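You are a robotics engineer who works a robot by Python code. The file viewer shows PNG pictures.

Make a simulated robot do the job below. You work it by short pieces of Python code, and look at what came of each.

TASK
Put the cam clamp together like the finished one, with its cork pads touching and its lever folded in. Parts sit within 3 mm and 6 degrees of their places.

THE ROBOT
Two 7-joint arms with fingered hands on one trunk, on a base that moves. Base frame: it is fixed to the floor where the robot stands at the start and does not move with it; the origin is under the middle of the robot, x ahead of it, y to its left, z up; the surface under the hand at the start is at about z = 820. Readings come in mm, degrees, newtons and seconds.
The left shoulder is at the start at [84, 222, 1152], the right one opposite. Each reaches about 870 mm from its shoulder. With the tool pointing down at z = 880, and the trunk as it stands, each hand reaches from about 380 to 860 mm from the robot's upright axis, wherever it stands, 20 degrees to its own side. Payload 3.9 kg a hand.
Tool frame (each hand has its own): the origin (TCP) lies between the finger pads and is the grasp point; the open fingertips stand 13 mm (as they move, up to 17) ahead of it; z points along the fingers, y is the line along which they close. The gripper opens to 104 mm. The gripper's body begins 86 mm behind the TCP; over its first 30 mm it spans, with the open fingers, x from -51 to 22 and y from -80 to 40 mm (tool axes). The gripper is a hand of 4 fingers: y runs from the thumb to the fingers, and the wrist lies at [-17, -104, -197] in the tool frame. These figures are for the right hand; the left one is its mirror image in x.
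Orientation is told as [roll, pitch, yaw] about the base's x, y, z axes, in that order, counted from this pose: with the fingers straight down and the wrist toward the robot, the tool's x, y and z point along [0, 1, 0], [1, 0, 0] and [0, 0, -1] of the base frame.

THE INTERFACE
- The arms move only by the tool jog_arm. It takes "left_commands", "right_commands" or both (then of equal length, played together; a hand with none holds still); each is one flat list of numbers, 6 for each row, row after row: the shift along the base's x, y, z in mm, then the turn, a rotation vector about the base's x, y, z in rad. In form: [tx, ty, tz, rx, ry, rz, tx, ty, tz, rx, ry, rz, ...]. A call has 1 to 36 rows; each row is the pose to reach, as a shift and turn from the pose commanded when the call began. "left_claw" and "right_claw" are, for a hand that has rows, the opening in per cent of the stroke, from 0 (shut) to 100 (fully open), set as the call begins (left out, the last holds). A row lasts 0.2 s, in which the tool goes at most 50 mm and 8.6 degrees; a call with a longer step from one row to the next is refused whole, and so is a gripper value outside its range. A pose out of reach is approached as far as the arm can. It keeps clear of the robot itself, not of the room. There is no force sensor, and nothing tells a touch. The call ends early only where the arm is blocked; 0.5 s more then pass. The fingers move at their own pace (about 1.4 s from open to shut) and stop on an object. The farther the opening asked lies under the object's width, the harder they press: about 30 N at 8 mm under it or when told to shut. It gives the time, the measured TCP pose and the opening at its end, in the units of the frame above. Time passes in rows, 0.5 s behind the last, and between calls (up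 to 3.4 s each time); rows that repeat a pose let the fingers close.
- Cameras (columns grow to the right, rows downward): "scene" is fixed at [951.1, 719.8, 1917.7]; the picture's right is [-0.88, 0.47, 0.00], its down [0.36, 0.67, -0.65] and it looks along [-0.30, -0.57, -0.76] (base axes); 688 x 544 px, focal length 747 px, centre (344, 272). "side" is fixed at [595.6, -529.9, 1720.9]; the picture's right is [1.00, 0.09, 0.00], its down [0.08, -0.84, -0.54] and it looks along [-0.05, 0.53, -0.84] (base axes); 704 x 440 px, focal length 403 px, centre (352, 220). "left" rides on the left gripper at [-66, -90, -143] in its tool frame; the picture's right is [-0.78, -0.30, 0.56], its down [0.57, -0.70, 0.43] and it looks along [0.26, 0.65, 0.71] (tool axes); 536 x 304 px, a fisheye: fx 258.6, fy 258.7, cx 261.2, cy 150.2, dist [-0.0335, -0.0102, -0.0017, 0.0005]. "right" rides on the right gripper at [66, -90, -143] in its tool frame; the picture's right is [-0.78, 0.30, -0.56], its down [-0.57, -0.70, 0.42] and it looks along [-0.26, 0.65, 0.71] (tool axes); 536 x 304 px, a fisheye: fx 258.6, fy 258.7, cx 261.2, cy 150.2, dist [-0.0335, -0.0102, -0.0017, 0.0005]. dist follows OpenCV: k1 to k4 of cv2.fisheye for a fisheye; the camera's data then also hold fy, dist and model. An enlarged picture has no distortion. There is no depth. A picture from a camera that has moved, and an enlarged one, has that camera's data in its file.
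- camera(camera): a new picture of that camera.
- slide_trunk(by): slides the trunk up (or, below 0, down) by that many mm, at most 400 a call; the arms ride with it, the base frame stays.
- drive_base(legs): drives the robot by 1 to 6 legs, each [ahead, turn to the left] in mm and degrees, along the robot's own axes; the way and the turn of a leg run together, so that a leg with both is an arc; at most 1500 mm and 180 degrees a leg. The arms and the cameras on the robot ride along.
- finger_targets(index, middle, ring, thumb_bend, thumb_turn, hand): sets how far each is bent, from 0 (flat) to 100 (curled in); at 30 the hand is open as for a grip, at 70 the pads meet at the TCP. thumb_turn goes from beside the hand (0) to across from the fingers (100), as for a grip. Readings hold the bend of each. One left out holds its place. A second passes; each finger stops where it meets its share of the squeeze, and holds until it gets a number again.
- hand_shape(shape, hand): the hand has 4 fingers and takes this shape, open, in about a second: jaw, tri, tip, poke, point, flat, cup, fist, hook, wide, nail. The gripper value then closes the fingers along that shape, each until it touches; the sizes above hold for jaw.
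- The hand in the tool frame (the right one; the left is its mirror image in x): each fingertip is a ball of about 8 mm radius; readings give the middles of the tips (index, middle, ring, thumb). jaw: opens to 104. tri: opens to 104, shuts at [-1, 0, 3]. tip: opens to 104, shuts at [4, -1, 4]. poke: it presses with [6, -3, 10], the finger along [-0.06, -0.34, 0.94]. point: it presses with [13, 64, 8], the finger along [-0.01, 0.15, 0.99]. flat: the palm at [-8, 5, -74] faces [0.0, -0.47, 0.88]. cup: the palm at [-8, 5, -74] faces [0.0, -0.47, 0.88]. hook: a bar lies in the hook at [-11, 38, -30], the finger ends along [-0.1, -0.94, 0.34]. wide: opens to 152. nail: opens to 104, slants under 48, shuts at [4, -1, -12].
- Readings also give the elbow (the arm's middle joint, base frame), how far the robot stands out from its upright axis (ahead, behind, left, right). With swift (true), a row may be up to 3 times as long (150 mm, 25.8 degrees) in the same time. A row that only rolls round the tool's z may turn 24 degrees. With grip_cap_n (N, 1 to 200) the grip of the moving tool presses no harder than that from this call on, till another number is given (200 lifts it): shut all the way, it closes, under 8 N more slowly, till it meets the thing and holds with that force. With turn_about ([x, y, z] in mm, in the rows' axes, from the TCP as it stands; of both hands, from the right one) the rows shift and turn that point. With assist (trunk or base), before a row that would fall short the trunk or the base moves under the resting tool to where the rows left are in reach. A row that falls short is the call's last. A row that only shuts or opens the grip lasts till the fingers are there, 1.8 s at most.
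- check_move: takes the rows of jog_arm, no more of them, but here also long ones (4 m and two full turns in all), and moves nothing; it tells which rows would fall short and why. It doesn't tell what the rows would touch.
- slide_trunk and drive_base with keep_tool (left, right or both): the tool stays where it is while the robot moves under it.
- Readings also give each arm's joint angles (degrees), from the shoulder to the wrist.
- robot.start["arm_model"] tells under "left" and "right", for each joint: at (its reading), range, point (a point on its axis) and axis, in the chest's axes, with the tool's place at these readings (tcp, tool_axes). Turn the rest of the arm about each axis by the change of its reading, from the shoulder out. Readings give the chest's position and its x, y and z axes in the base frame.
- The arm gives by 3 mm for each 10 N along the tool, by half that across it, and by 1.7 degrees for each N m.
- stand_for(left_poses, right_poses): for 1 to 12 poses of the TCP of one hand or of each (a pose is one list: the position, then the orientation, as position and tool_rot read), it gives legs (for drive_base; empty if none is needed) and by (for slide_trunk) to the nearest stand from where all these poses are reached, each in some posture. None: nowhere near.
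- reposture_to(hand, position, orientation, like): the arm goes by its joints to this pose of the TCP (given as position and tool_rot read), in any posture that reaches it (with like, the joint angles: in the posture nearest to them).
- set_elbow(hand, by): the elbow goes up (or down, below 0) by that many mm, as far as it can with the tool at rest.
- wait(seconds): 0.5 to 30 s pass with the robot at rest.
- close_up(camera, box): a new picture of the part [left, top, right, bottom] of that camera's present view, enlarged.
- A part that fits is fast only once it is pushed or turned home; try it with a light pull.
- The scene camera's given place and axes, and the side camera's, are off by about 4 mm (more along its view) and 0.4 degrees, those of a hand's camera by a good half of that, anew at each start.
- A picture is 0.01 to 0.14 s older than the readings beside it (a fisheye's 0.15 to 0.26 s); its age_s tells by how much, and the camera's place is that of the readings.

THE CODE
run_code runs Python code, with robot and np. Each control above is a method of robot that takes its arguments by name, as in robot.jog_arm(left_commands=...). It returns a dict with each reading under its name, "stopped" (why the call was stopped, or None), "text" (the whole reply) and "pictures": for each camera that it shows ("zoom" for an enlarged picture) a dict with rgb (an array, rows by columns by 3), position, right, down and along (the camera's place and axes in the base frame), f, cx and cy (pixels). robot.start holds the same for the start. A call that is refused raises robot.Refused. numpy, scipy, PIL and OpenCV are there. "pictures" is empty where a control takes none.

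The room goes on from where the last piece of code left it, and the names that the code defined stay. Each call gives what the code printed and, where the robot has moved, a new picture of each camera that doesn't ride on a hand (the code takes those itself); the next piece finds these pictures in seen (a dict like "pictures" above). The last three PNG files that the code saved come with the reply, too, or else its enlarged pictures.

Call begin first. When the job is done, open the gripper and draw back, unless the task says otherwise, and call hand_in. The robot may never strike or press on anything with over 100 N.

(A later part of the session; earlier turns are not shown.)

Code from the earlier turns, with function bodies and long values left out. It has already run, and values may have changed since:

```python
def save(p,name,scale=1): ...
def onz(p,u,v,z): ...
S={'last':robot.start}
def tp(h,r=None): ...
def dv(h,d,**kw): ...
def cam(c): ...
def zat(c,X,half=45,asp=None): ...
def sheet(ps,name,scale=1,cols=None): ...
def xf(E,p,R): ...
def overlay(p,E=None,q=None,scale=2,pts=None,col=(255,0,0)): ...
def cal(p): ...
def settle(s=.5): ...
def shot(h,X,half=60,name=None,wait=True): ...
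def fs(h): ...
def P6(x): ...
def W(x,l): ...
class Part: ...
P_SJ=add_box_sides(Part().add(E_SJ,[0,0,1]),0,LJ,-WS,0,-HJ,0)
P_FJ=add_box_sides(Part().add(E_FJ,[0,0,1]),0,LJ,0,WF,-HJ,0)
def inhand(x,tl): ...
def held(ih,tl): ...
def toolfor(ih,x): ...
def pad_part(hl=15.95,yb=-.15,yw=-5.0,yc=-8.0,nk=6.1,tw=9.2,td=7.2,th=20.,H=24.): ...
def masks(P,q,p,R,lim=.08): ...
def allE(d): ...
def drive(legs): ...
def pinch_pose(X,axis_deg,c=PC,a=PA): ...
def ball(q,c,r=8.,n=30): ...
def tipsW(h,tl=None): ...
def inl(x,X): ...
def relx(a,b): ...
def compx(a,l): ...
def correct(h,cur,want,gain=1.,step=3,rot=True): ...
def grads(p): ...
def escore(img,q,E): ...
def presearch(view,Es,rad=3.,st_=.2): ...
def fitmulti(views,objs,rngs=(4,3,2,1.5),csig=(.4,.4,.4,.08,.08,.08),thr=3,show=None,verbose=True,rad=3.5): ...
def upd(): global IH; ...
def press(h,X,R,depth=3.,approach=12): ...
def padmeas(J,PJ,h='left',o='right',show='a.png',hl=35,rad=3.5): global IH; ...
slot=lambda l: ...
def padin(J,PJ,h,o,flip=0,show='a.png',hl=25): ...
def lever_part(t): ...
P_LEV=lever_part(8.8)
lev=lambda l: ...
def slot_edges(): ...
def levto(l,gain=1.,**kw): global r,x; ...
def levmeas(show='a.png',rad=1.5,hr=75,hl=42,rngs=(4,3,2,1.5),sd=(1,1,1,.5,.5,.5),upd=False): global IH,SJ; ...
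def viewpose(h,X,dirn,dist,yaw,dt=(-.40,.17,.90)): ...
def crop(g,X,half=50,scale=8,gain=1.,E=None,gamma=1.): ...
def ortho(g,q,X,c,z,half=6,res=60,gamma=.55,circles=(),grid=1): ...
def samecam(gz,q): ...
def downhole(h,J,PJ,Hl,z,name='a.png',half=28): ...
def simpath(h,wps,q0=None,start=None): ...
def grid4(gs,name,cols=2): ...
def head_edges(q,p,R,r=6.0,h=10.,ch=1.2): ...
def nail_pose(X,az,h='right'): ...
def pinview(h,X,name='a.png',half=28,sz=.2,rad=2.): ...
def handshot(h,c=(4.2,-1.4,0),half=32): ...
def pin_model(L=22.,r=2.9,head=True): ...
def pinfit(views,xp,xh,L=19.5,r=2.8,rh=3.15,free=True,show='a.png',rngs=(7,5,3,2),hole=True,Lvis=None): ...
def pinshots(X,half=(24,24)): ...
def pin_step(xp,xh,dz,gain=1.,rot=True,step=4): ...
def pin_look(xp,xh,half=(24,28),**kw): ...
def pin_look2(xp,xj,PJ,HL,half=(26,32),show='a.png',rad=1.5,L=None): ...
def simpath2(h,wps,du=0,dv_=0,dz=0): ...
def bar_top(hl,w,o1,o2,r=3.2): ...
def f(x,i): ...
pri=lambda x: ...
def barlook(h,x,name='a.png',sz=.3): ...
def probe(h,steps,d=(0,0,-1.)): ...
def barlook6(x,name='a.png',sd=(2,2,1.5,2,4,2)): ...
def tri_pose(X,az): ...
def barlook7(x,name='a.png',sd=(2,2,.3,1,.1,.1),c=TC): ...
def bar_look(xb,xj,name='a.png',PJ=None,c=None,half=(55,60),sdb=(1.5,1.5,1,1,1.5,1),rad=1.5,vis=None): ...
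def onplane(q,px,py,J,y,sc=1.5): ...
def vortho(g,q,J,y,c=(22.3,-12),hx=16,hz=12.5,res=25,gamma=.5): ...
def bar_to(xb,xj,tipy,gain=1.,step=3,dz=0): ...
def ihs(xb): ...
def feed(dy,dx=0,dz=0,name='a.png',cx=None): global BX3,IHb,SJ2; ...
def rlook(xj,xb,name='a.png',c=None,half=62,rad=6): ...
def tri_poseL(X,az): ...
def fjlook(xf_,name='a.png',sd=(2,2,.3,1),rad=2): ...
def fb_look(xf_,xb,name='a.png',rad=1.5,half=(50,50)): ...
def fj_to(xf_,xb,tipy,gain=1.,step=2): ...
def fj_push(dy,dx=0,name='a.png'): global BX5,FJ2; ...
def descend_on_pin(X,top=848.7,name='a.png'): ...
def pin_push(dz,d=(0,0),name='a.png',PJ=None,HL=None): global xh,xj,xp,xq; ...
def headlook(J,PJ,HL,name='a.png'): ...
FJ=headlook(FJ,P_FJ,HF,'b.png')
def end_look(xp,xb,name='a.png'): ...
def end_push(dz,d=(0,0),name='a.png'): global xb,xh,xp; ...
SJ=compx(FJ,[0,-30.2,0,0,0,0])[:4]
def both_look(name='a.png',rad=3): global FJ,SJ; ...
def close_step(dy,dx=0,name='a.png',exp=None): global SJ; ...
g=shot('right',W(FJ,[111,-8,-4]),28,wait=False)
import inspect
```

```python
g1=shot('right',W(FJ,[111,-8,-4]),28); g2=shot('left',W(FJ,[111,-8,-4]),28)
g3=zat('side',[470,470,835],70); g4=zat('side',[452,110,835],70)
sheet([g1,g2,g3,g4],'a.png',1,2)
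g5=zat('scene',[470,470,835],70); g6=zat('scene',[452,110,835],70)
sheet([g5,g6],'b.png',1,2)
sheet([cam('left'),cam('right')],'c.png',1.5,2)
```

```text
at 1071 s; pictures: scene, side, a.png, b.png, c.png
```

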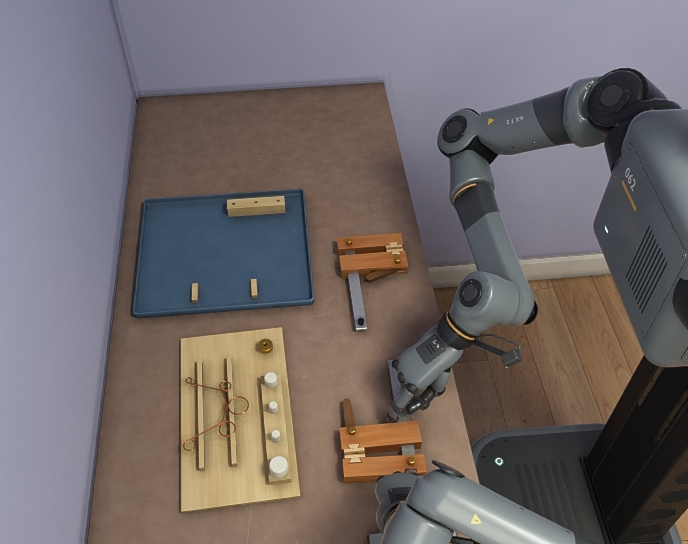

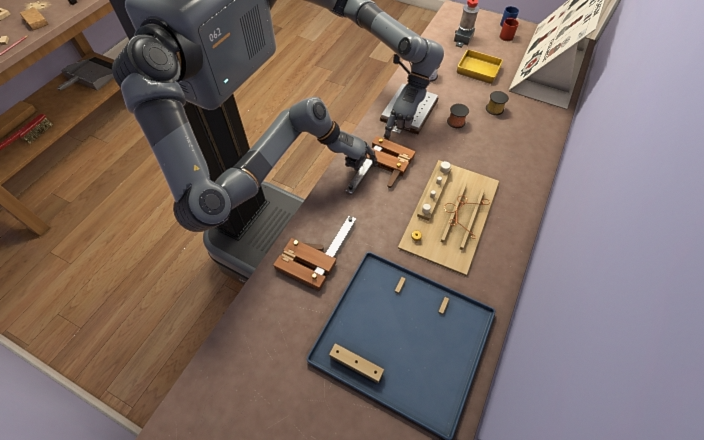

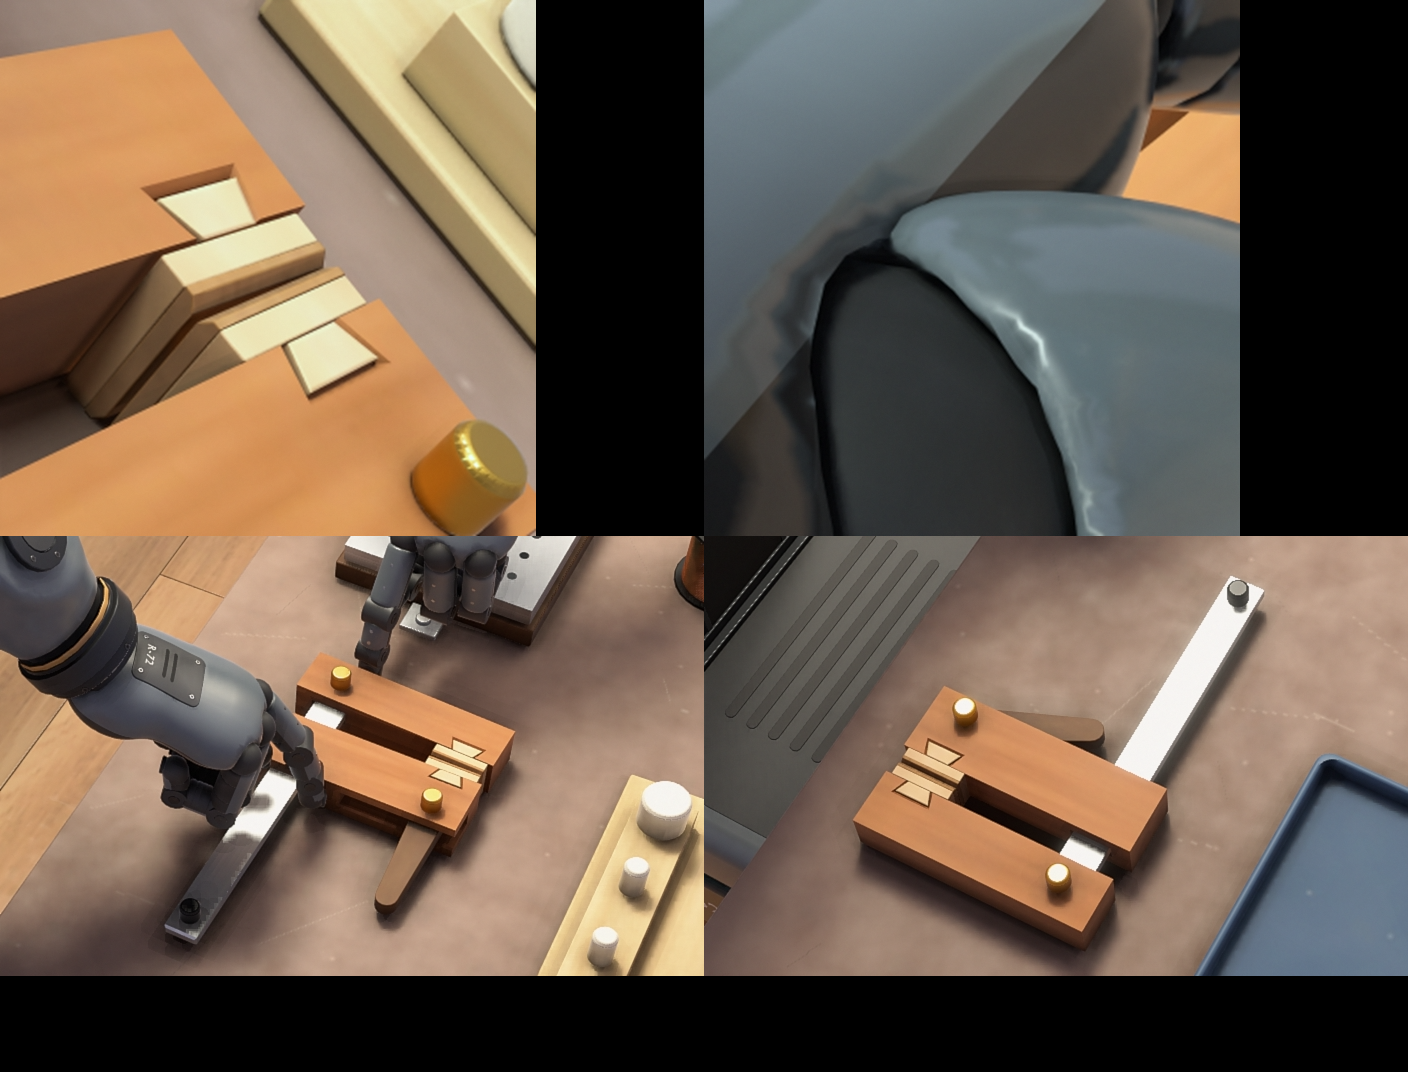

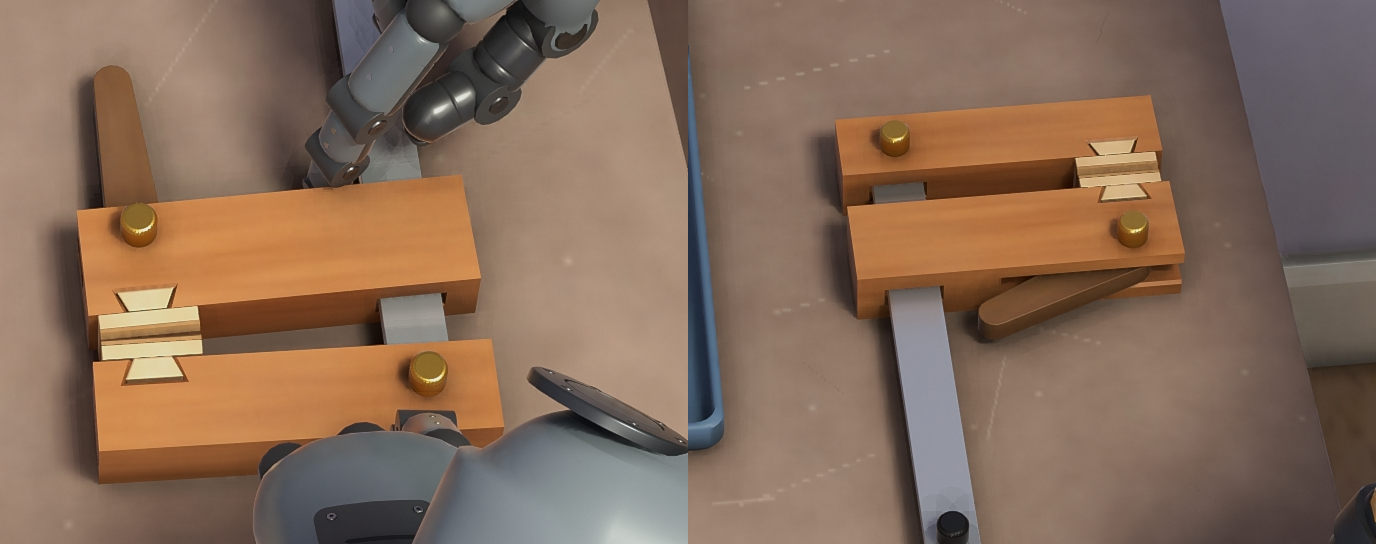

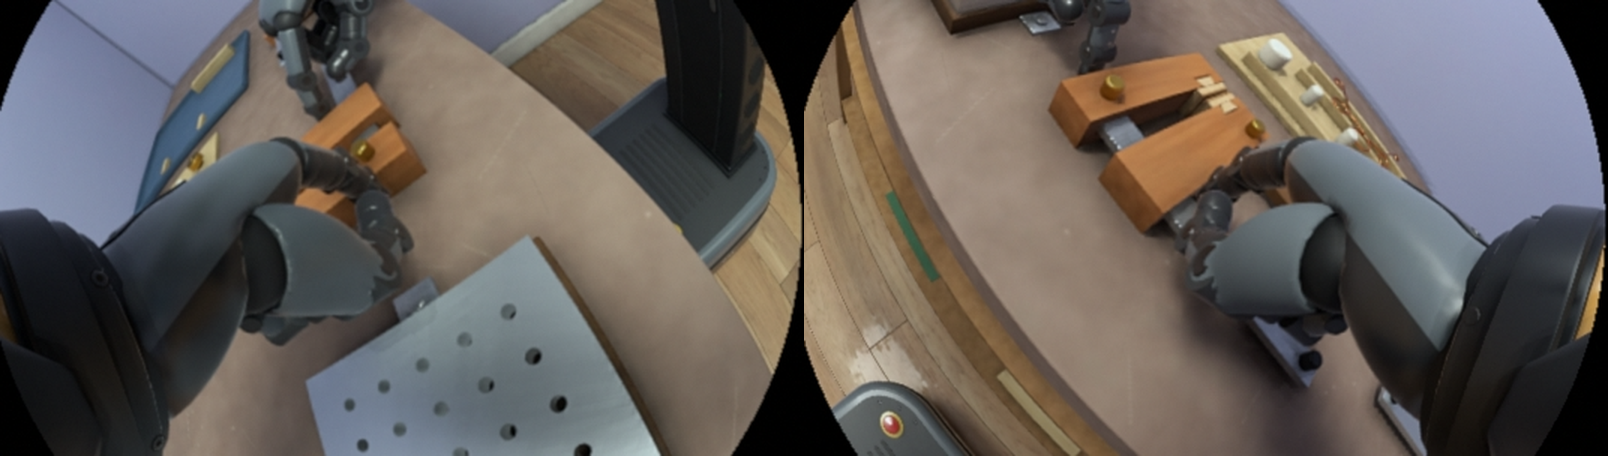

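```python
close_step(2.0)
g1=shot('right',W(FJ,[111,-8,-4]),28); g5=zat('scene',W(FJ,[111,-8,-4]),25); g3=zat('side',W(FJ,[111,-8,-4]),20)
sheet([g1,g5,g3],'b.png',1,3)
```

```text
right point w 95.9 bend [29.0, 100.0, 100.0, 100.0, 88.0] tips [[13.4, 63.0, -1.0], [-10.7, -6.9, -56.1], [-30.0, -10.3, -61.4], [17.3, 30.0, -26.5]]
 inliers [['107/160', '146/185'], ['69/179', '78/192']]
SJ [423.73 490.03 844.33  -0.77] FJ [423.88 508.24 844.31  -2.02] rel [  0.48 -18.2    0.01   1.25] gap at x=22,100,124: [np.float64(17.72), np.float64(16.02), np.float64(15.5)]
R tip in SJ [ 42.18 -43.86  -7.44] L tip in FJ [27.93 37.76 -9.35]
at 1073 s; pictures: scene, side, a.png
```

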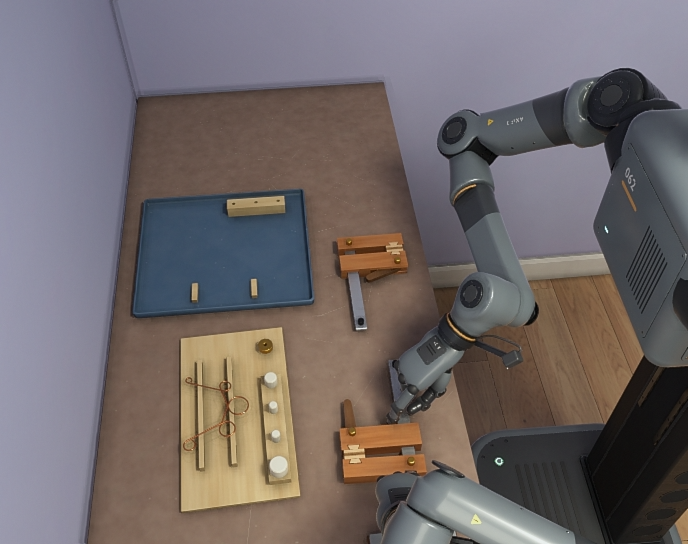

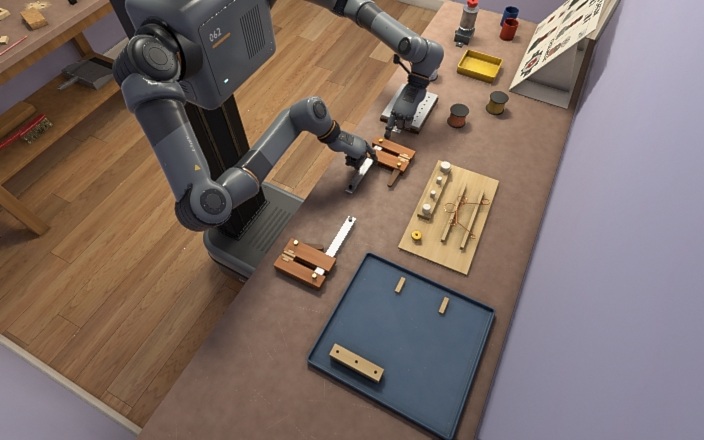

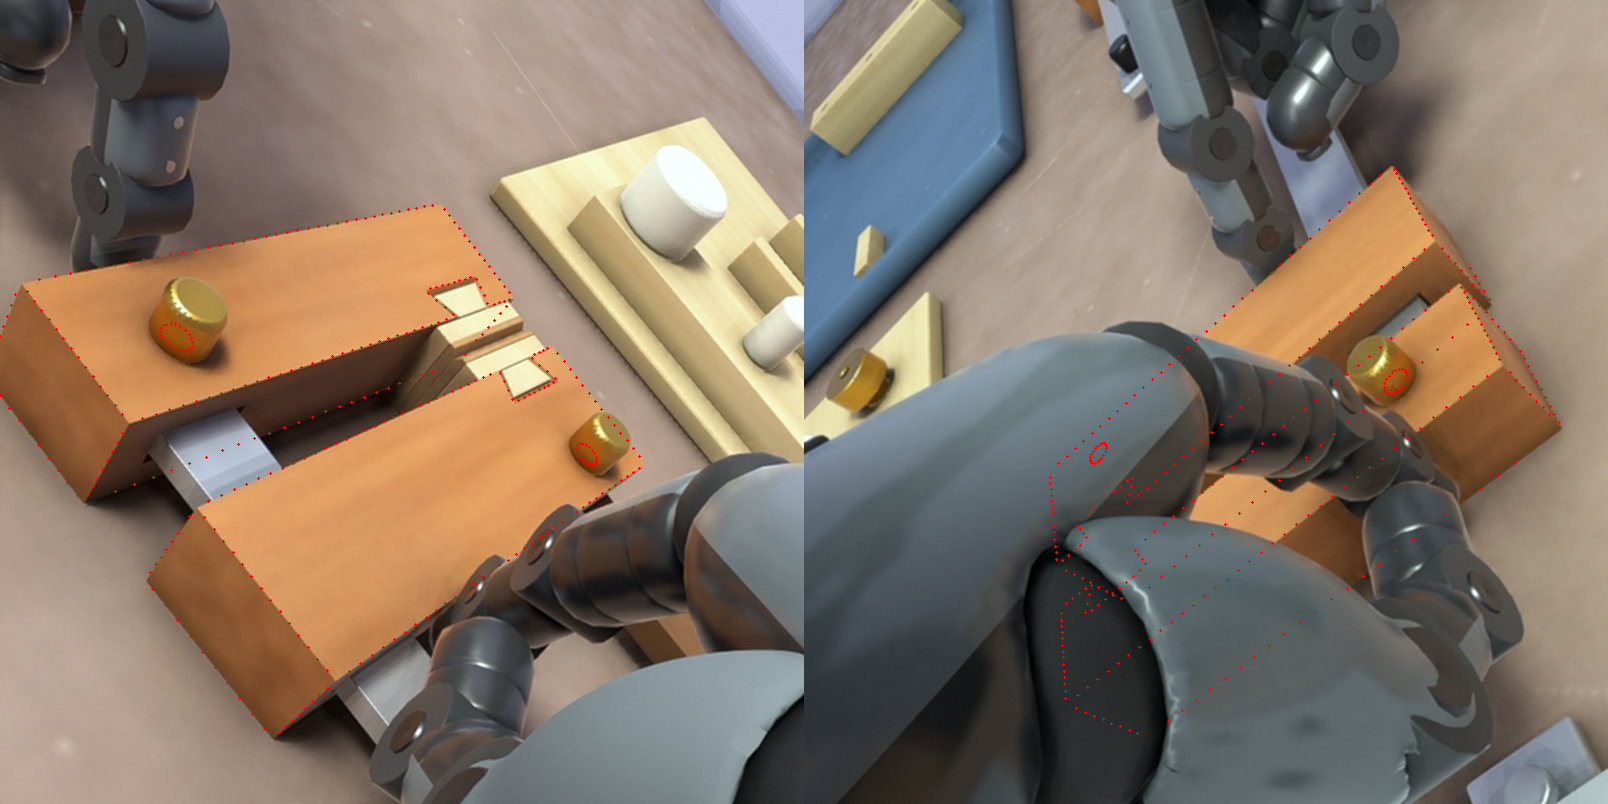

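View b.png

```text
The path b.png is not an absolute path, it should start with `/`. Maybe you meant /b.png?
```

```python
sheet([g1,g5,g3],'d.png',1,3)
import os; print(os.getcwd())
```

```text
/workdir/runs/start0
at 1073 s; pictures: none, as the robot has not moved
```

```python
sheet([g1,g5,g3],'d.png',1,2)
```

```text
at 1073 s; pictures: d.png
```

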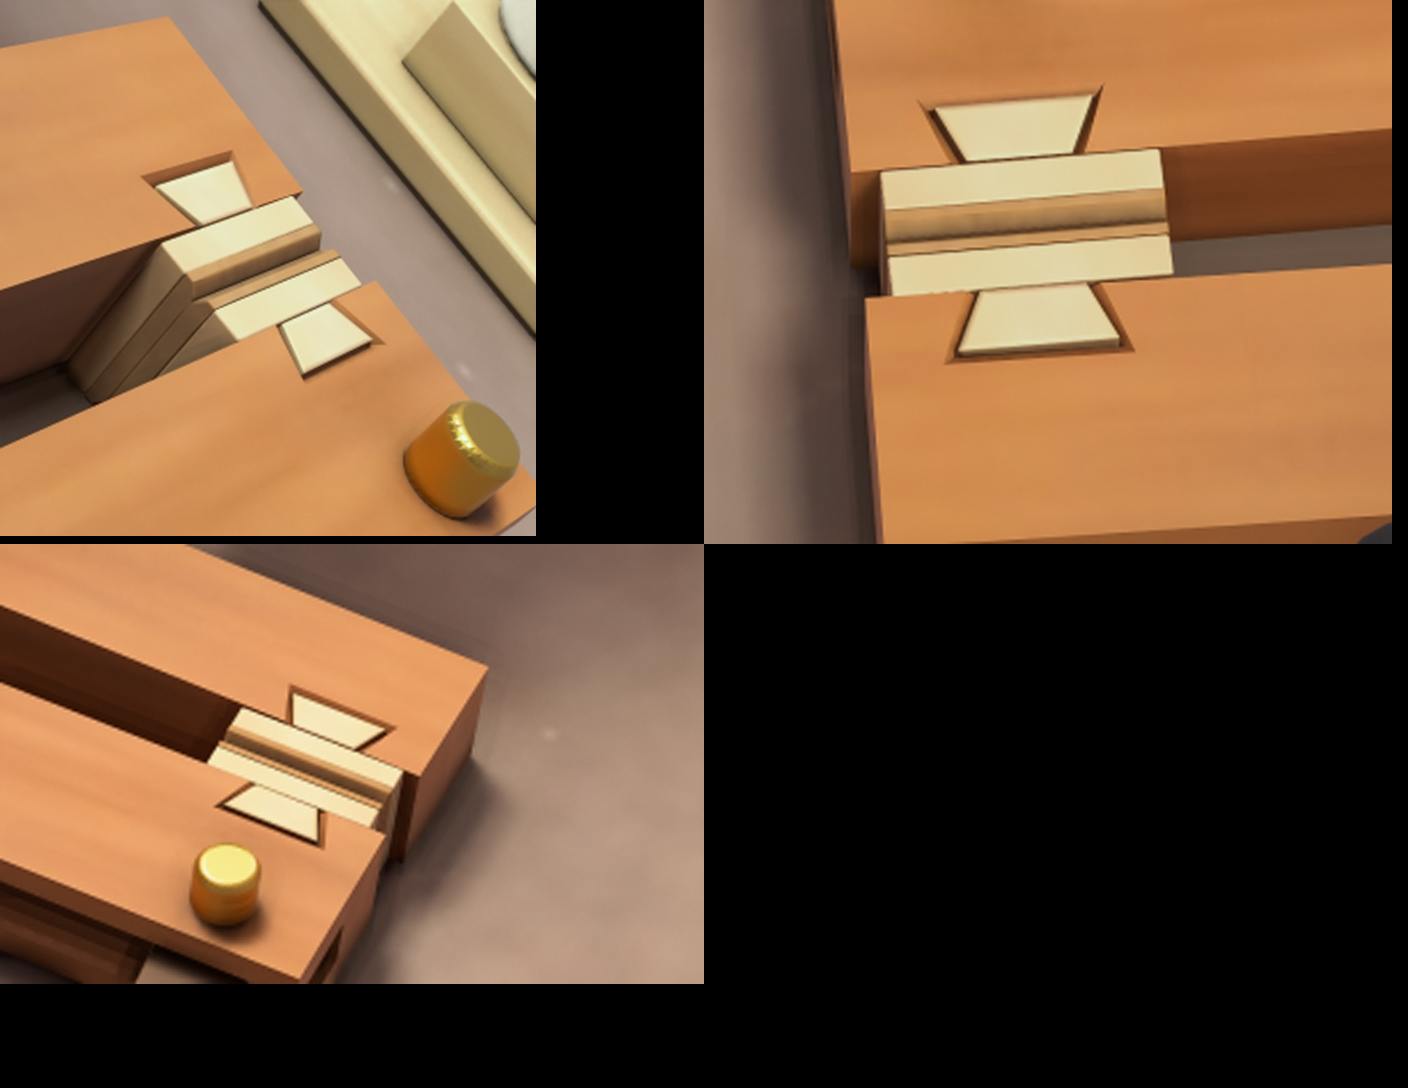

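```python
close_step(1.2)
g1=shot('right',W(FJ,[111,-8,-4]),28); g5=zat('scene',W(FJ,[111,-8,-4]),25)
sheet([g1,g5],'b.png',1,2)
```

```text
right point w 95.9 bend [30.0, 100.0, 100.0, 100.0, 88.0] tips [[13.2, 63.5, -0.9], [-10.7, -6.9, -56.1], [-30.0, -10.3, -61.4], [17.3, 30.0, -26.5]]
 inliers [['114/160', '146/190'], ['89/192', '73/192']]
SJ [424.12 491.34 844.24  -1.07] FJ [424.06 507.97 844.27  -1.6 ] rel [  0.52 -16.62  -0.04   0.53] gap at x=22,100,124: [np.float64(16.41), np.float64(15.69), np.float64(15.46)]
R tip in SJ [ 42.76 -44.63  -9.19] L tip in FJ [28.08 37.2  -9.41]
at 1075 s; pictures: scene, side, a.png, b.png
```

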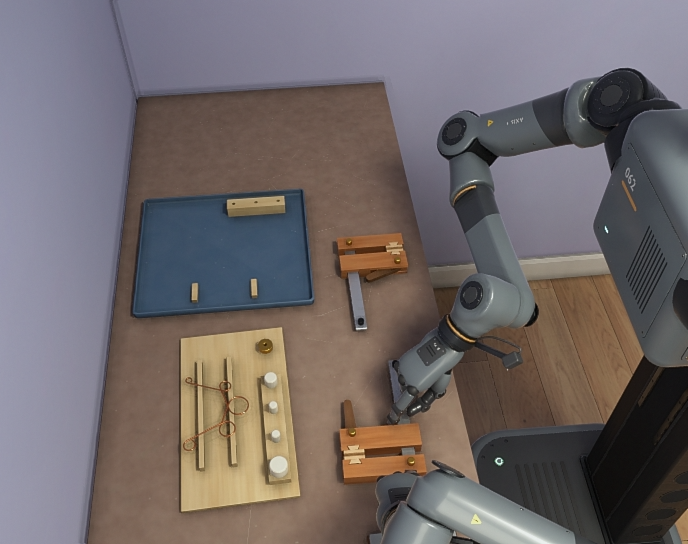

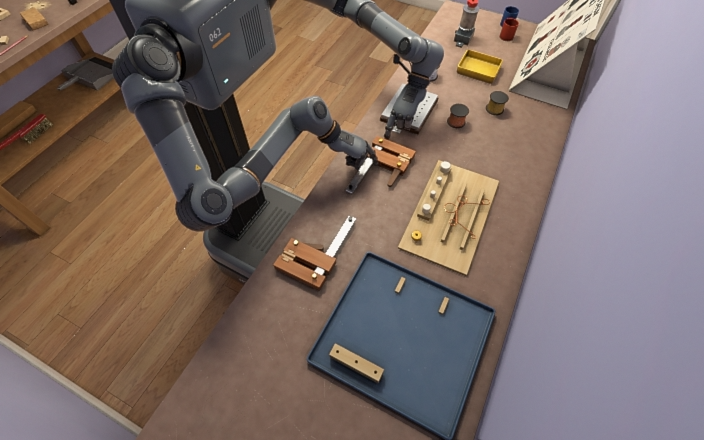

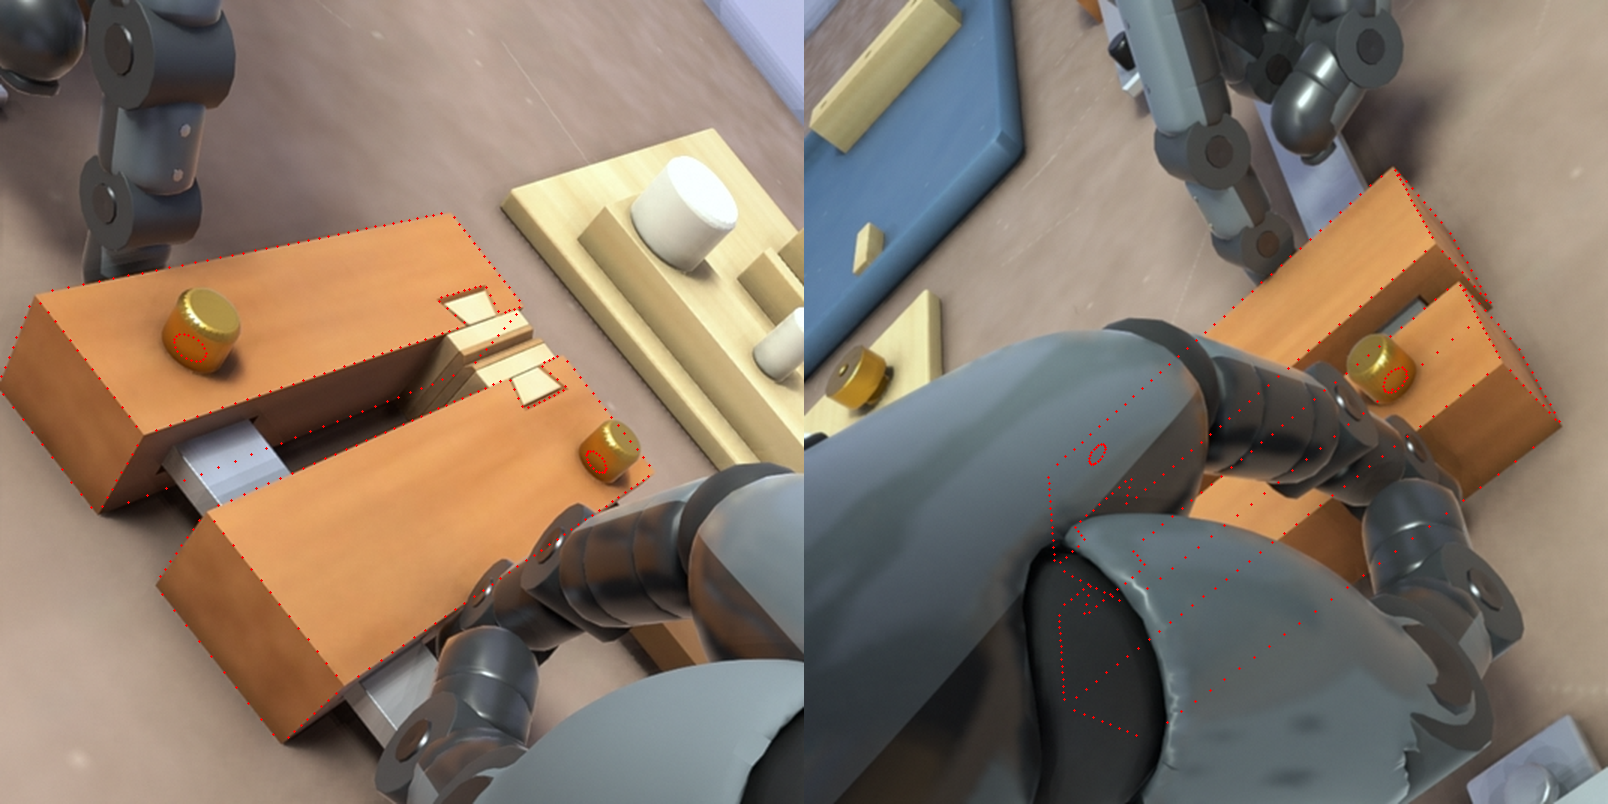

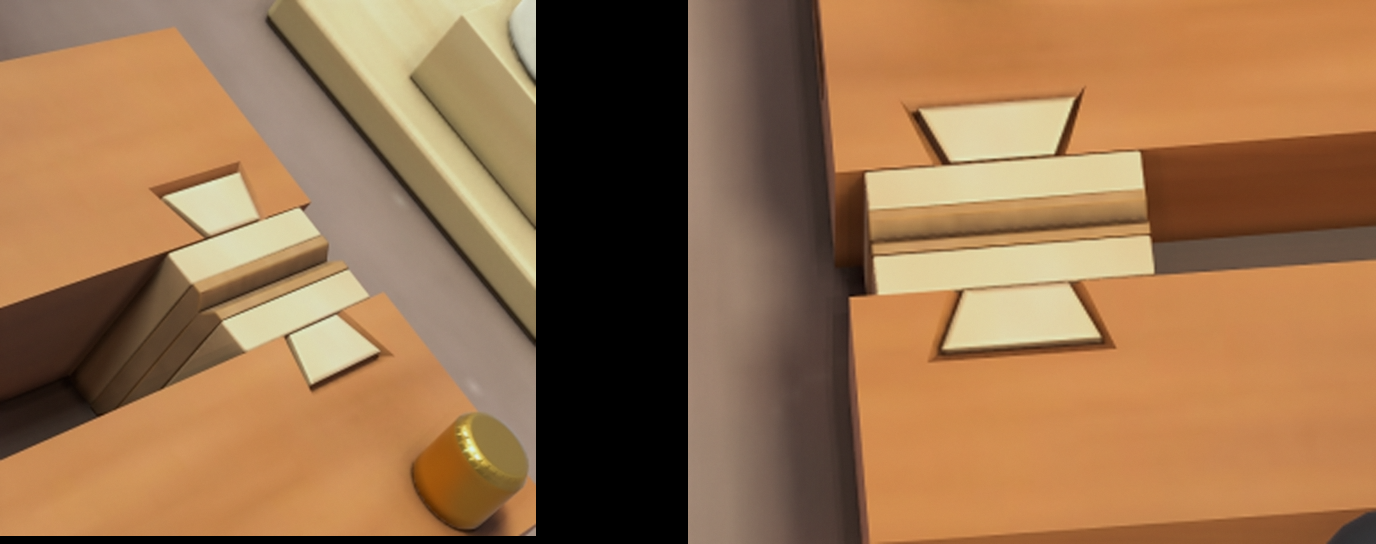

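```python
dv('right',[0,-5,0],step=2.5,quiet=True); dv('right',[0,-3,45],step=10,quiet=True); settle()
c=W(SJ,[85,-45,-7])
vv=[shot('right',c,90),cal(zat('scene',c,55)),cal(zat('side',c,45))]
sheet(vv,'a.png',1,2)
```

```text
at 1079 s; pictures: scene, side, a.png
```

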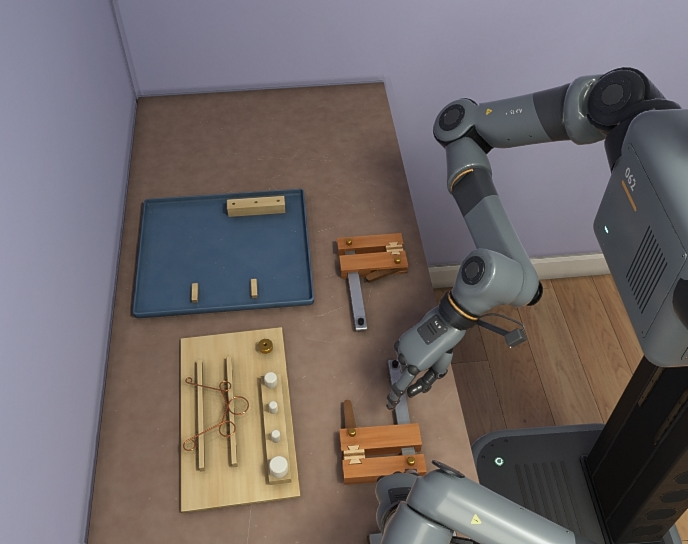

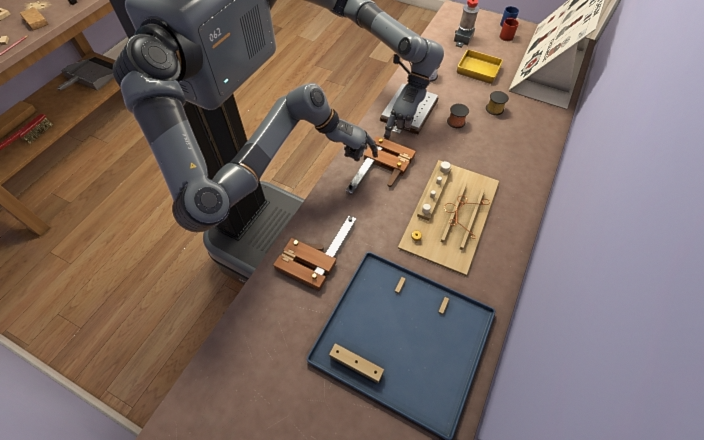

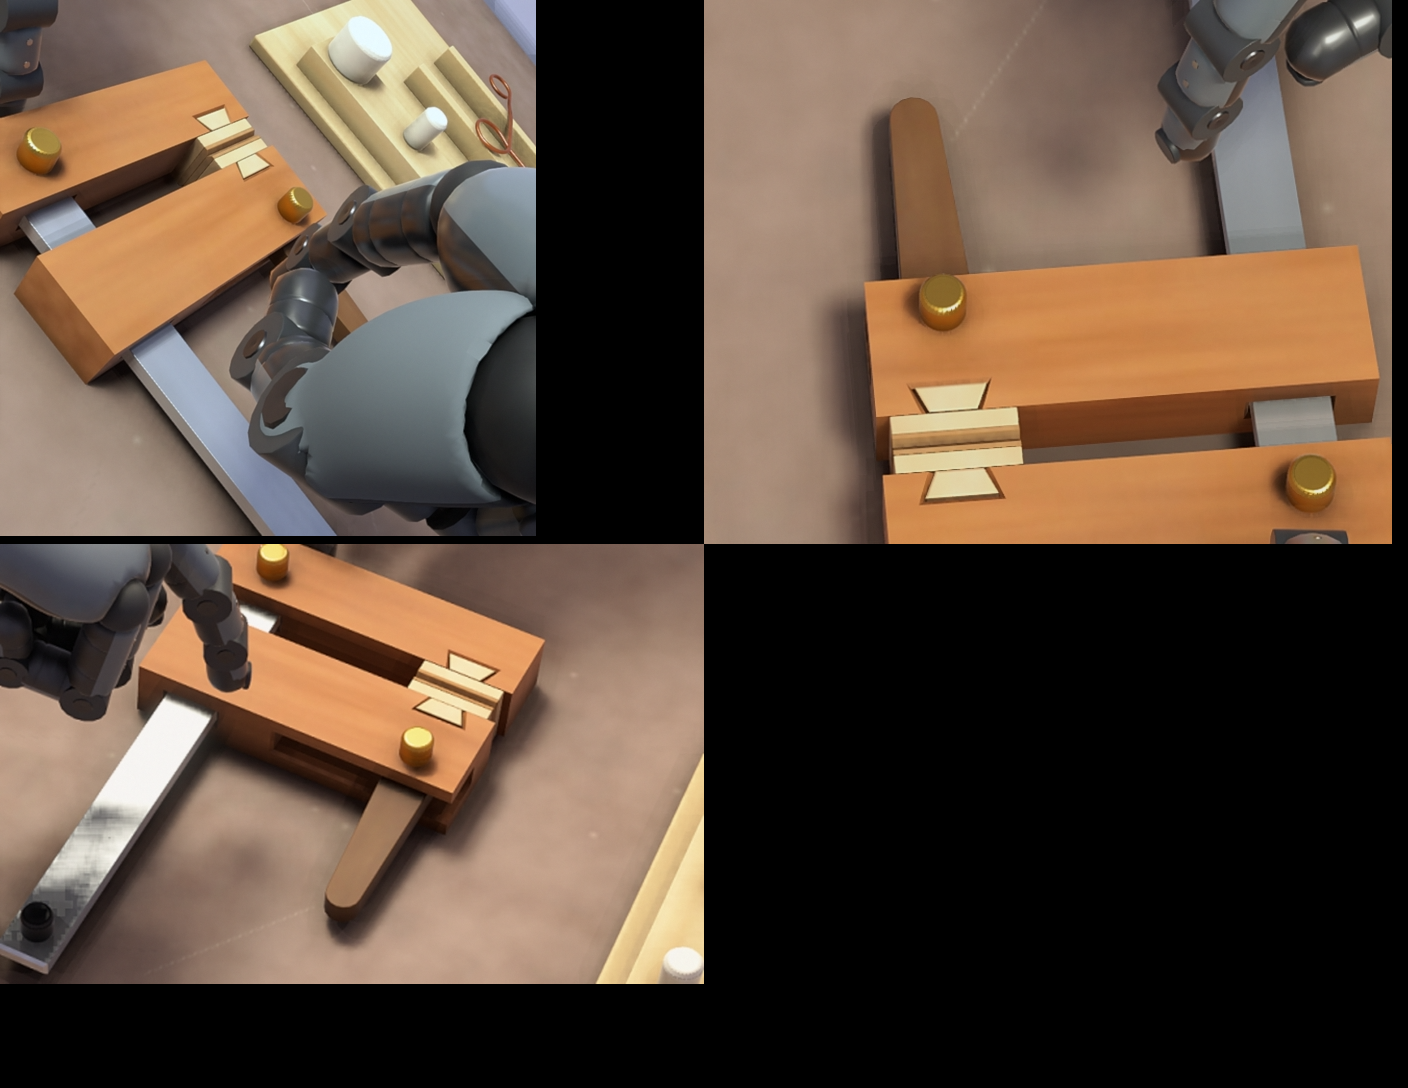

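```python
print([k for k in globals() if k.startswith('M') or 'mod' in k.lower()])
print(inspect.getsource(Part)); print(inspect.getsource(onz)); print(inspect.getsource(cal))
print(P_LEV.__dict__.keys())
for k,v in P_LEV.__dict__.items():
    print(k, type(v), getattr(v,'shape',None))
```

```text
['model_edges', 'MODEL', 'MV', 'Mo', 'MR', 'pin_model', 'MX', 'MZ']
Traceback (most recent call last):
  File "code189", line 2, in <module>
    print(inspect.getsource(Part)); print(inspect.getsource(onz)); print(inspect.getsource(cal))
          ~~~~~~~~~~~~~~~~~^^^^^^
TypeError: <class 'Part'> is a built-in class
at 1079 s; pictures: none, as the robot has not moved
```

```python
for k,v in P_LEV.__dict__.items():
    print(k, type(v), getattr(v,'shape',None))
for k in ['MODEL','MV','Mo','MR','MX','MZ']:
    v=globals()[k]; print(k,type(v), v if np.size(v)<30 and not isinstance(v,(dict,list)) else '')
print(list(S.keys()))
```

```text
L <class 'list'> None
MODEL <class 'numpy.ndarray'> [388.48  36.36 845.47   0.29 126.9   30.12  16.17  37.74]
MV <class 'dict'> 
Mo <class 'numpy.ndarray'> [515.34  67.26 845.32]
MR <class 'numpy.ndarray'> [[-1.    0.01  0.  ]
 [-0.01 -1.    0.  ]
 [ 0.    0.    1.  ]]
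MX <class 'float'> 22.25
MZ <class 'float'> -9.15
['last', 'ov', 'cams', 'g', 'dh', 'vv']
at 1079 s; pictures: none, as the robot has not moved
```

```python
print([ (E.shape, E[:,:3].min(0).round(1), E[:,:3].max(0).round(1)) for E,ns in P_LEV.L][:12], len(P_LEV.L))
def tailpart(SJx,Lx,xmin=15):
    P=Part()
    p,R=P6(Lx)
    for E,ns in P_LEV.L:
        w=E[:,:3]@R.T+p; l=np.array([inl(SJx,a) for a in w]); k=(l[:,1]<-41)&(E[:,0]>xmin)
        if k.sum(): P.L.append((E[k],ns))
    return P
def levlook(SJx,FJx,ang,name='a.png',extra=(),half=(60,45),rad=4):
    c=W(SJx,[68,-25,-7]); vv=[cal(zat('scene',c,half[0])),cal(zat('side',c,half[1]))]+[shot(h,c,90) for h in extra]
    Lx=compx(SJx,[108,-27.8,-7,ang,0,0])[:4]
    a,b,l=fitmulti(vv,[(P_SJ,SJx,[3,3,.5,1.5]),(P_FJ,FJx,[3,3,.5,1.5]),(tailpart(SJx,Lx),Lx,[2,2,1,5])],rngs=(7,5,3,2),rad=rad,thr=2,show=name)
    r=relx(a,l); tail=inl(a,W(l,[61.5,0,0])); an=np.degrees(np.arctan2(tail[1]+27.8,tail[0]-108))%360
    print('SJ',a,'FJ',b,'gap',[round(float(-inl(b,W(a,[x,0,0]))[1]),2) for x in (22,100,124)],'lever',r[:4],'tail',tail,'angle',round(an,1))
    return a,b,an
MFJ=np.array([515.34,67.26,845.32,180.29]); MSJ=compx(MFJ,[0,-16.17,0,0,0,0])[:4]
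levlook(MSJ,MFJ,203.9,'a.png')
levlook(SJ,FJ,270,'b.png',extra=('right',))
```

```text
[((82, 6), array([-7.9, -9.4,  0. ]), array([68.2,  9.4,  0. ])), ((1, 6), array([ 1.1,  9.4, -8.8]), array([ 1.1,  9.4, -8.8])), ((1, 6), array([-1.1,  9.1, -8.8]), array([-1.1,  9.1, -8.8])), ((1, 6), array([-3.1,  8.3, -8.8]), array([-3.1,  8.3, -8.8])), ((1, 6), array([-4.9,  6.9, -8.8]), array([-4.9,  6.9, -8.8])), ((1, 6), array([-6.4,  5.3, -8.8]), array([-6.4,  5.3, -8.8])), ((1, 6), array([-7.4,  3.3, -8.8]), array([-7.4,  3.3, -8.8])), ((1, 6), array([-7.9,  1.1, -8.8]), array([-7.9,  1.1, -8.8])), ((1, 6), array([-7.9, -1.1, -8.8]), array([-7.9, -1.1, -8.8])), ((1, 6), array([-7.4, -3.3, -8.8]), array([-7.4, -3.3, -8.8])), ((1, 6), array([-6.4, -5.3, -8.8]), array([-6.4, -5.3, -8.8])), ((1, 6), array([-4.9, -6.9, -8.8]), array([-4.9, -6.9, -8.8]))] 67
 inliers [['134/174', '121/174', '55/56'], ['50/192', '51/150', '22/42']]
SJ [ 514.15   85.91  846.3  -179.55] FJ [514.16  69.15 845.55 180.44] gap [16.75, 16.73, 16.72] lever [ 108.99  -21.83  -14.97 -155.99] tail [ 52.81 -46.85 -14.97] angle 199.0
 inliers [['102/174', '78/174', '15/44'], ['50/192', '52/192', '45/70'], ['135/173', '142/189', '19/65']]
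SJ [424.49 490.97 844.56  -1.  ] FJ [424.59 507.06 844.5   -1.17] gap [16.02, 15.78, 15.71] lever [107.41 -31.73  -9.24 -88.24] tail [109.3  -93.2   -9.24] angle 271.1
at 1079 s; pictures: scene, side
```

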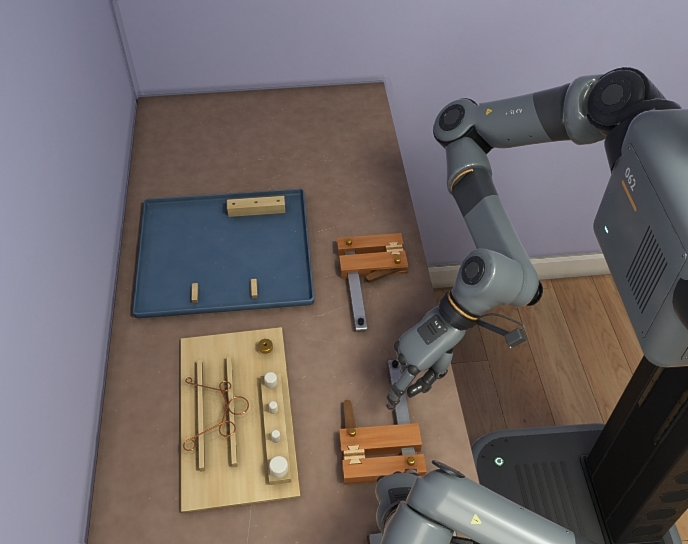

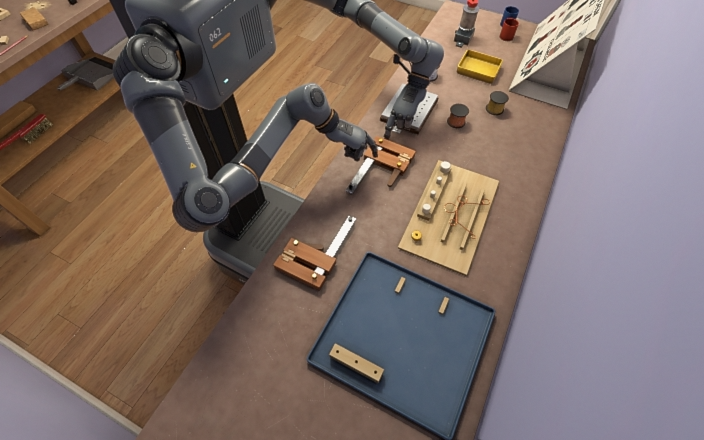

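```python
c=W(MSJ,[68,-25,-7]); vv=[cal(zat('scene',c,60)),cal(zat('side',c,45))]
a,b=fitmulti(vv,[(P_SJ,MSJ,[3,3,.5,1.5]),(P_FJ,MFJ,[3,3,.5,1.5])],rngs=(7,5,3,2),rad=4,thr=2)
print(a,b)
ov=[]
for g,q in zip(vv,S['cams']):
    Lx=compx(a,[108,-27.8,-7,203.9,0,0])[:4]
    E=np.vstack([xf(tailpart(a,Lx).vis(q,*P6(Lx)),*P6(Lx)),xf(P_SJ.vis(q,*P6(a)),*P6(a)),xf(P_FJ.vis(q,*P6(b)),*P6(b))])
    ov.append(overlay(g,E,q,1.25))
sheet(ov,'a.png',1,2)
```

```text
 inliers [['134/174', '119/174'], ['54/192', '51/150']]
[ 513.7    85.57  845.72 -179.58] [513.68  68.73 844.91 180.4 ]
at 1079 s; pictures: a.png
```

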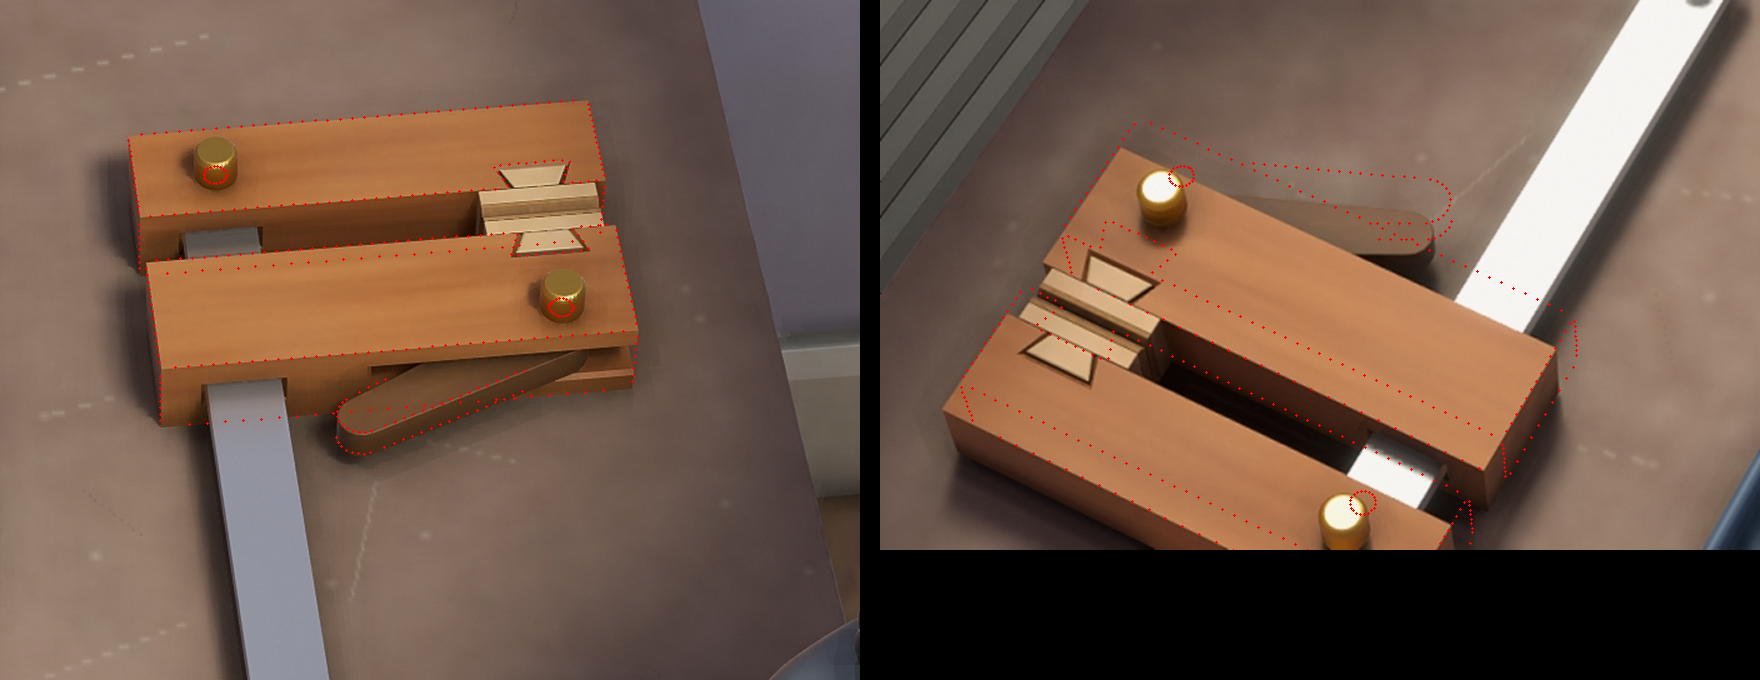

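```python
def lev1(g,SJx,FJx,ang,rad=4,span=12):
    a,b=fitmulti([g],[(P_SJ,SJx,[3,3,.3,1.5]),(P_FJ,FJx,[3,3,.3,1.5])],rngs=(7,5,3,2),rad=rad,thr=2)
    q=S['cams'][0]; sc=[]; A=np.arange(ang-span,ang+span+.01,.25)
    for t in A:
        Lx=compx(a,[108,-27.8,-7,t,0,0])[:4]; E=xf(tailpart(a,Lx).vis(q,*P6(Lx)),*P6(Lx)); sc.append(escore(g,q,E))
    t=A[int(np.argmax(sc))]; Lx=compx(a,[108,-27.8,-7,t,0,0])[:4]
    E=np.vstack([xf(tailpart(a,Lx).vis(q,*P6(Lx)),*P6(Lx)),xf(P_SJ.vis(q,*P6(a)),*P6(a)),xf(P_FJ.vis(q,*P6(b)),*P6(b))])
    print(g['cam'],'SJ',a,'gap',[round(float(-inl(b,W(a,[x,0,0]))[1]),2) for x in (22,100,124)],'lever',t,'score',round(max(sc),2),'med',round(float(np.median(sc)),2))
    return a,b,t,overlay(g,E,q,1.2)
o1=lev1(cal(zat('scene',W(MSJ,[68,-25,-7]),60)),a,b,203.9)
o2=lev1(cal(zat('side',W(MSJ,[68,-15,-7]),45)),MSJ+[0,-6,0,0],MFJ+[0,-6,0,0],203.9,rad=6)
o3=lev1(cal(zat('scene',W(SJ,[68,-25,-7]),65)),SJ,FJ,270)
o4=lev1(cal(zat('side',W(SJ,[68,-25,-7]),45)),SJ+[0,-6,0,0],FJ+[0,-6,0,0],270,rad=6)
sheet([o[3] for o in (o1,o2,o3,o4)],'a.png',1,2)
```

```text
inliers [['52/174', '82/174']]
scene SJ [ 513.     88.13  845.76 -178.81] gap [23.08, 21.88, 21.51] lever 202.9 score 17.9 med 11.4
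 inliers [['142/192', '122/150']]
side SJ [ 510.89   80.18  844.96 -179.5 ] gap [16.32, 16.13, 16.06] lever 203.65 score 27.44 med 2.93
 inliers [['104/174', '80/174']]
scene SJ [424.25 489.06 844.19  -0.97] gap [16.11, 15.92, 15.87] lever 277.5 score 21.81 med 2.25
 inliers [['129/192', '125/192']]
side SJ [420.7  488.27 844.07  -0.95] gap [15.64, 15.49, 15.45] lever 271.75 score 46.74 med 17.03
at 1079 s; pictures: a.png
```

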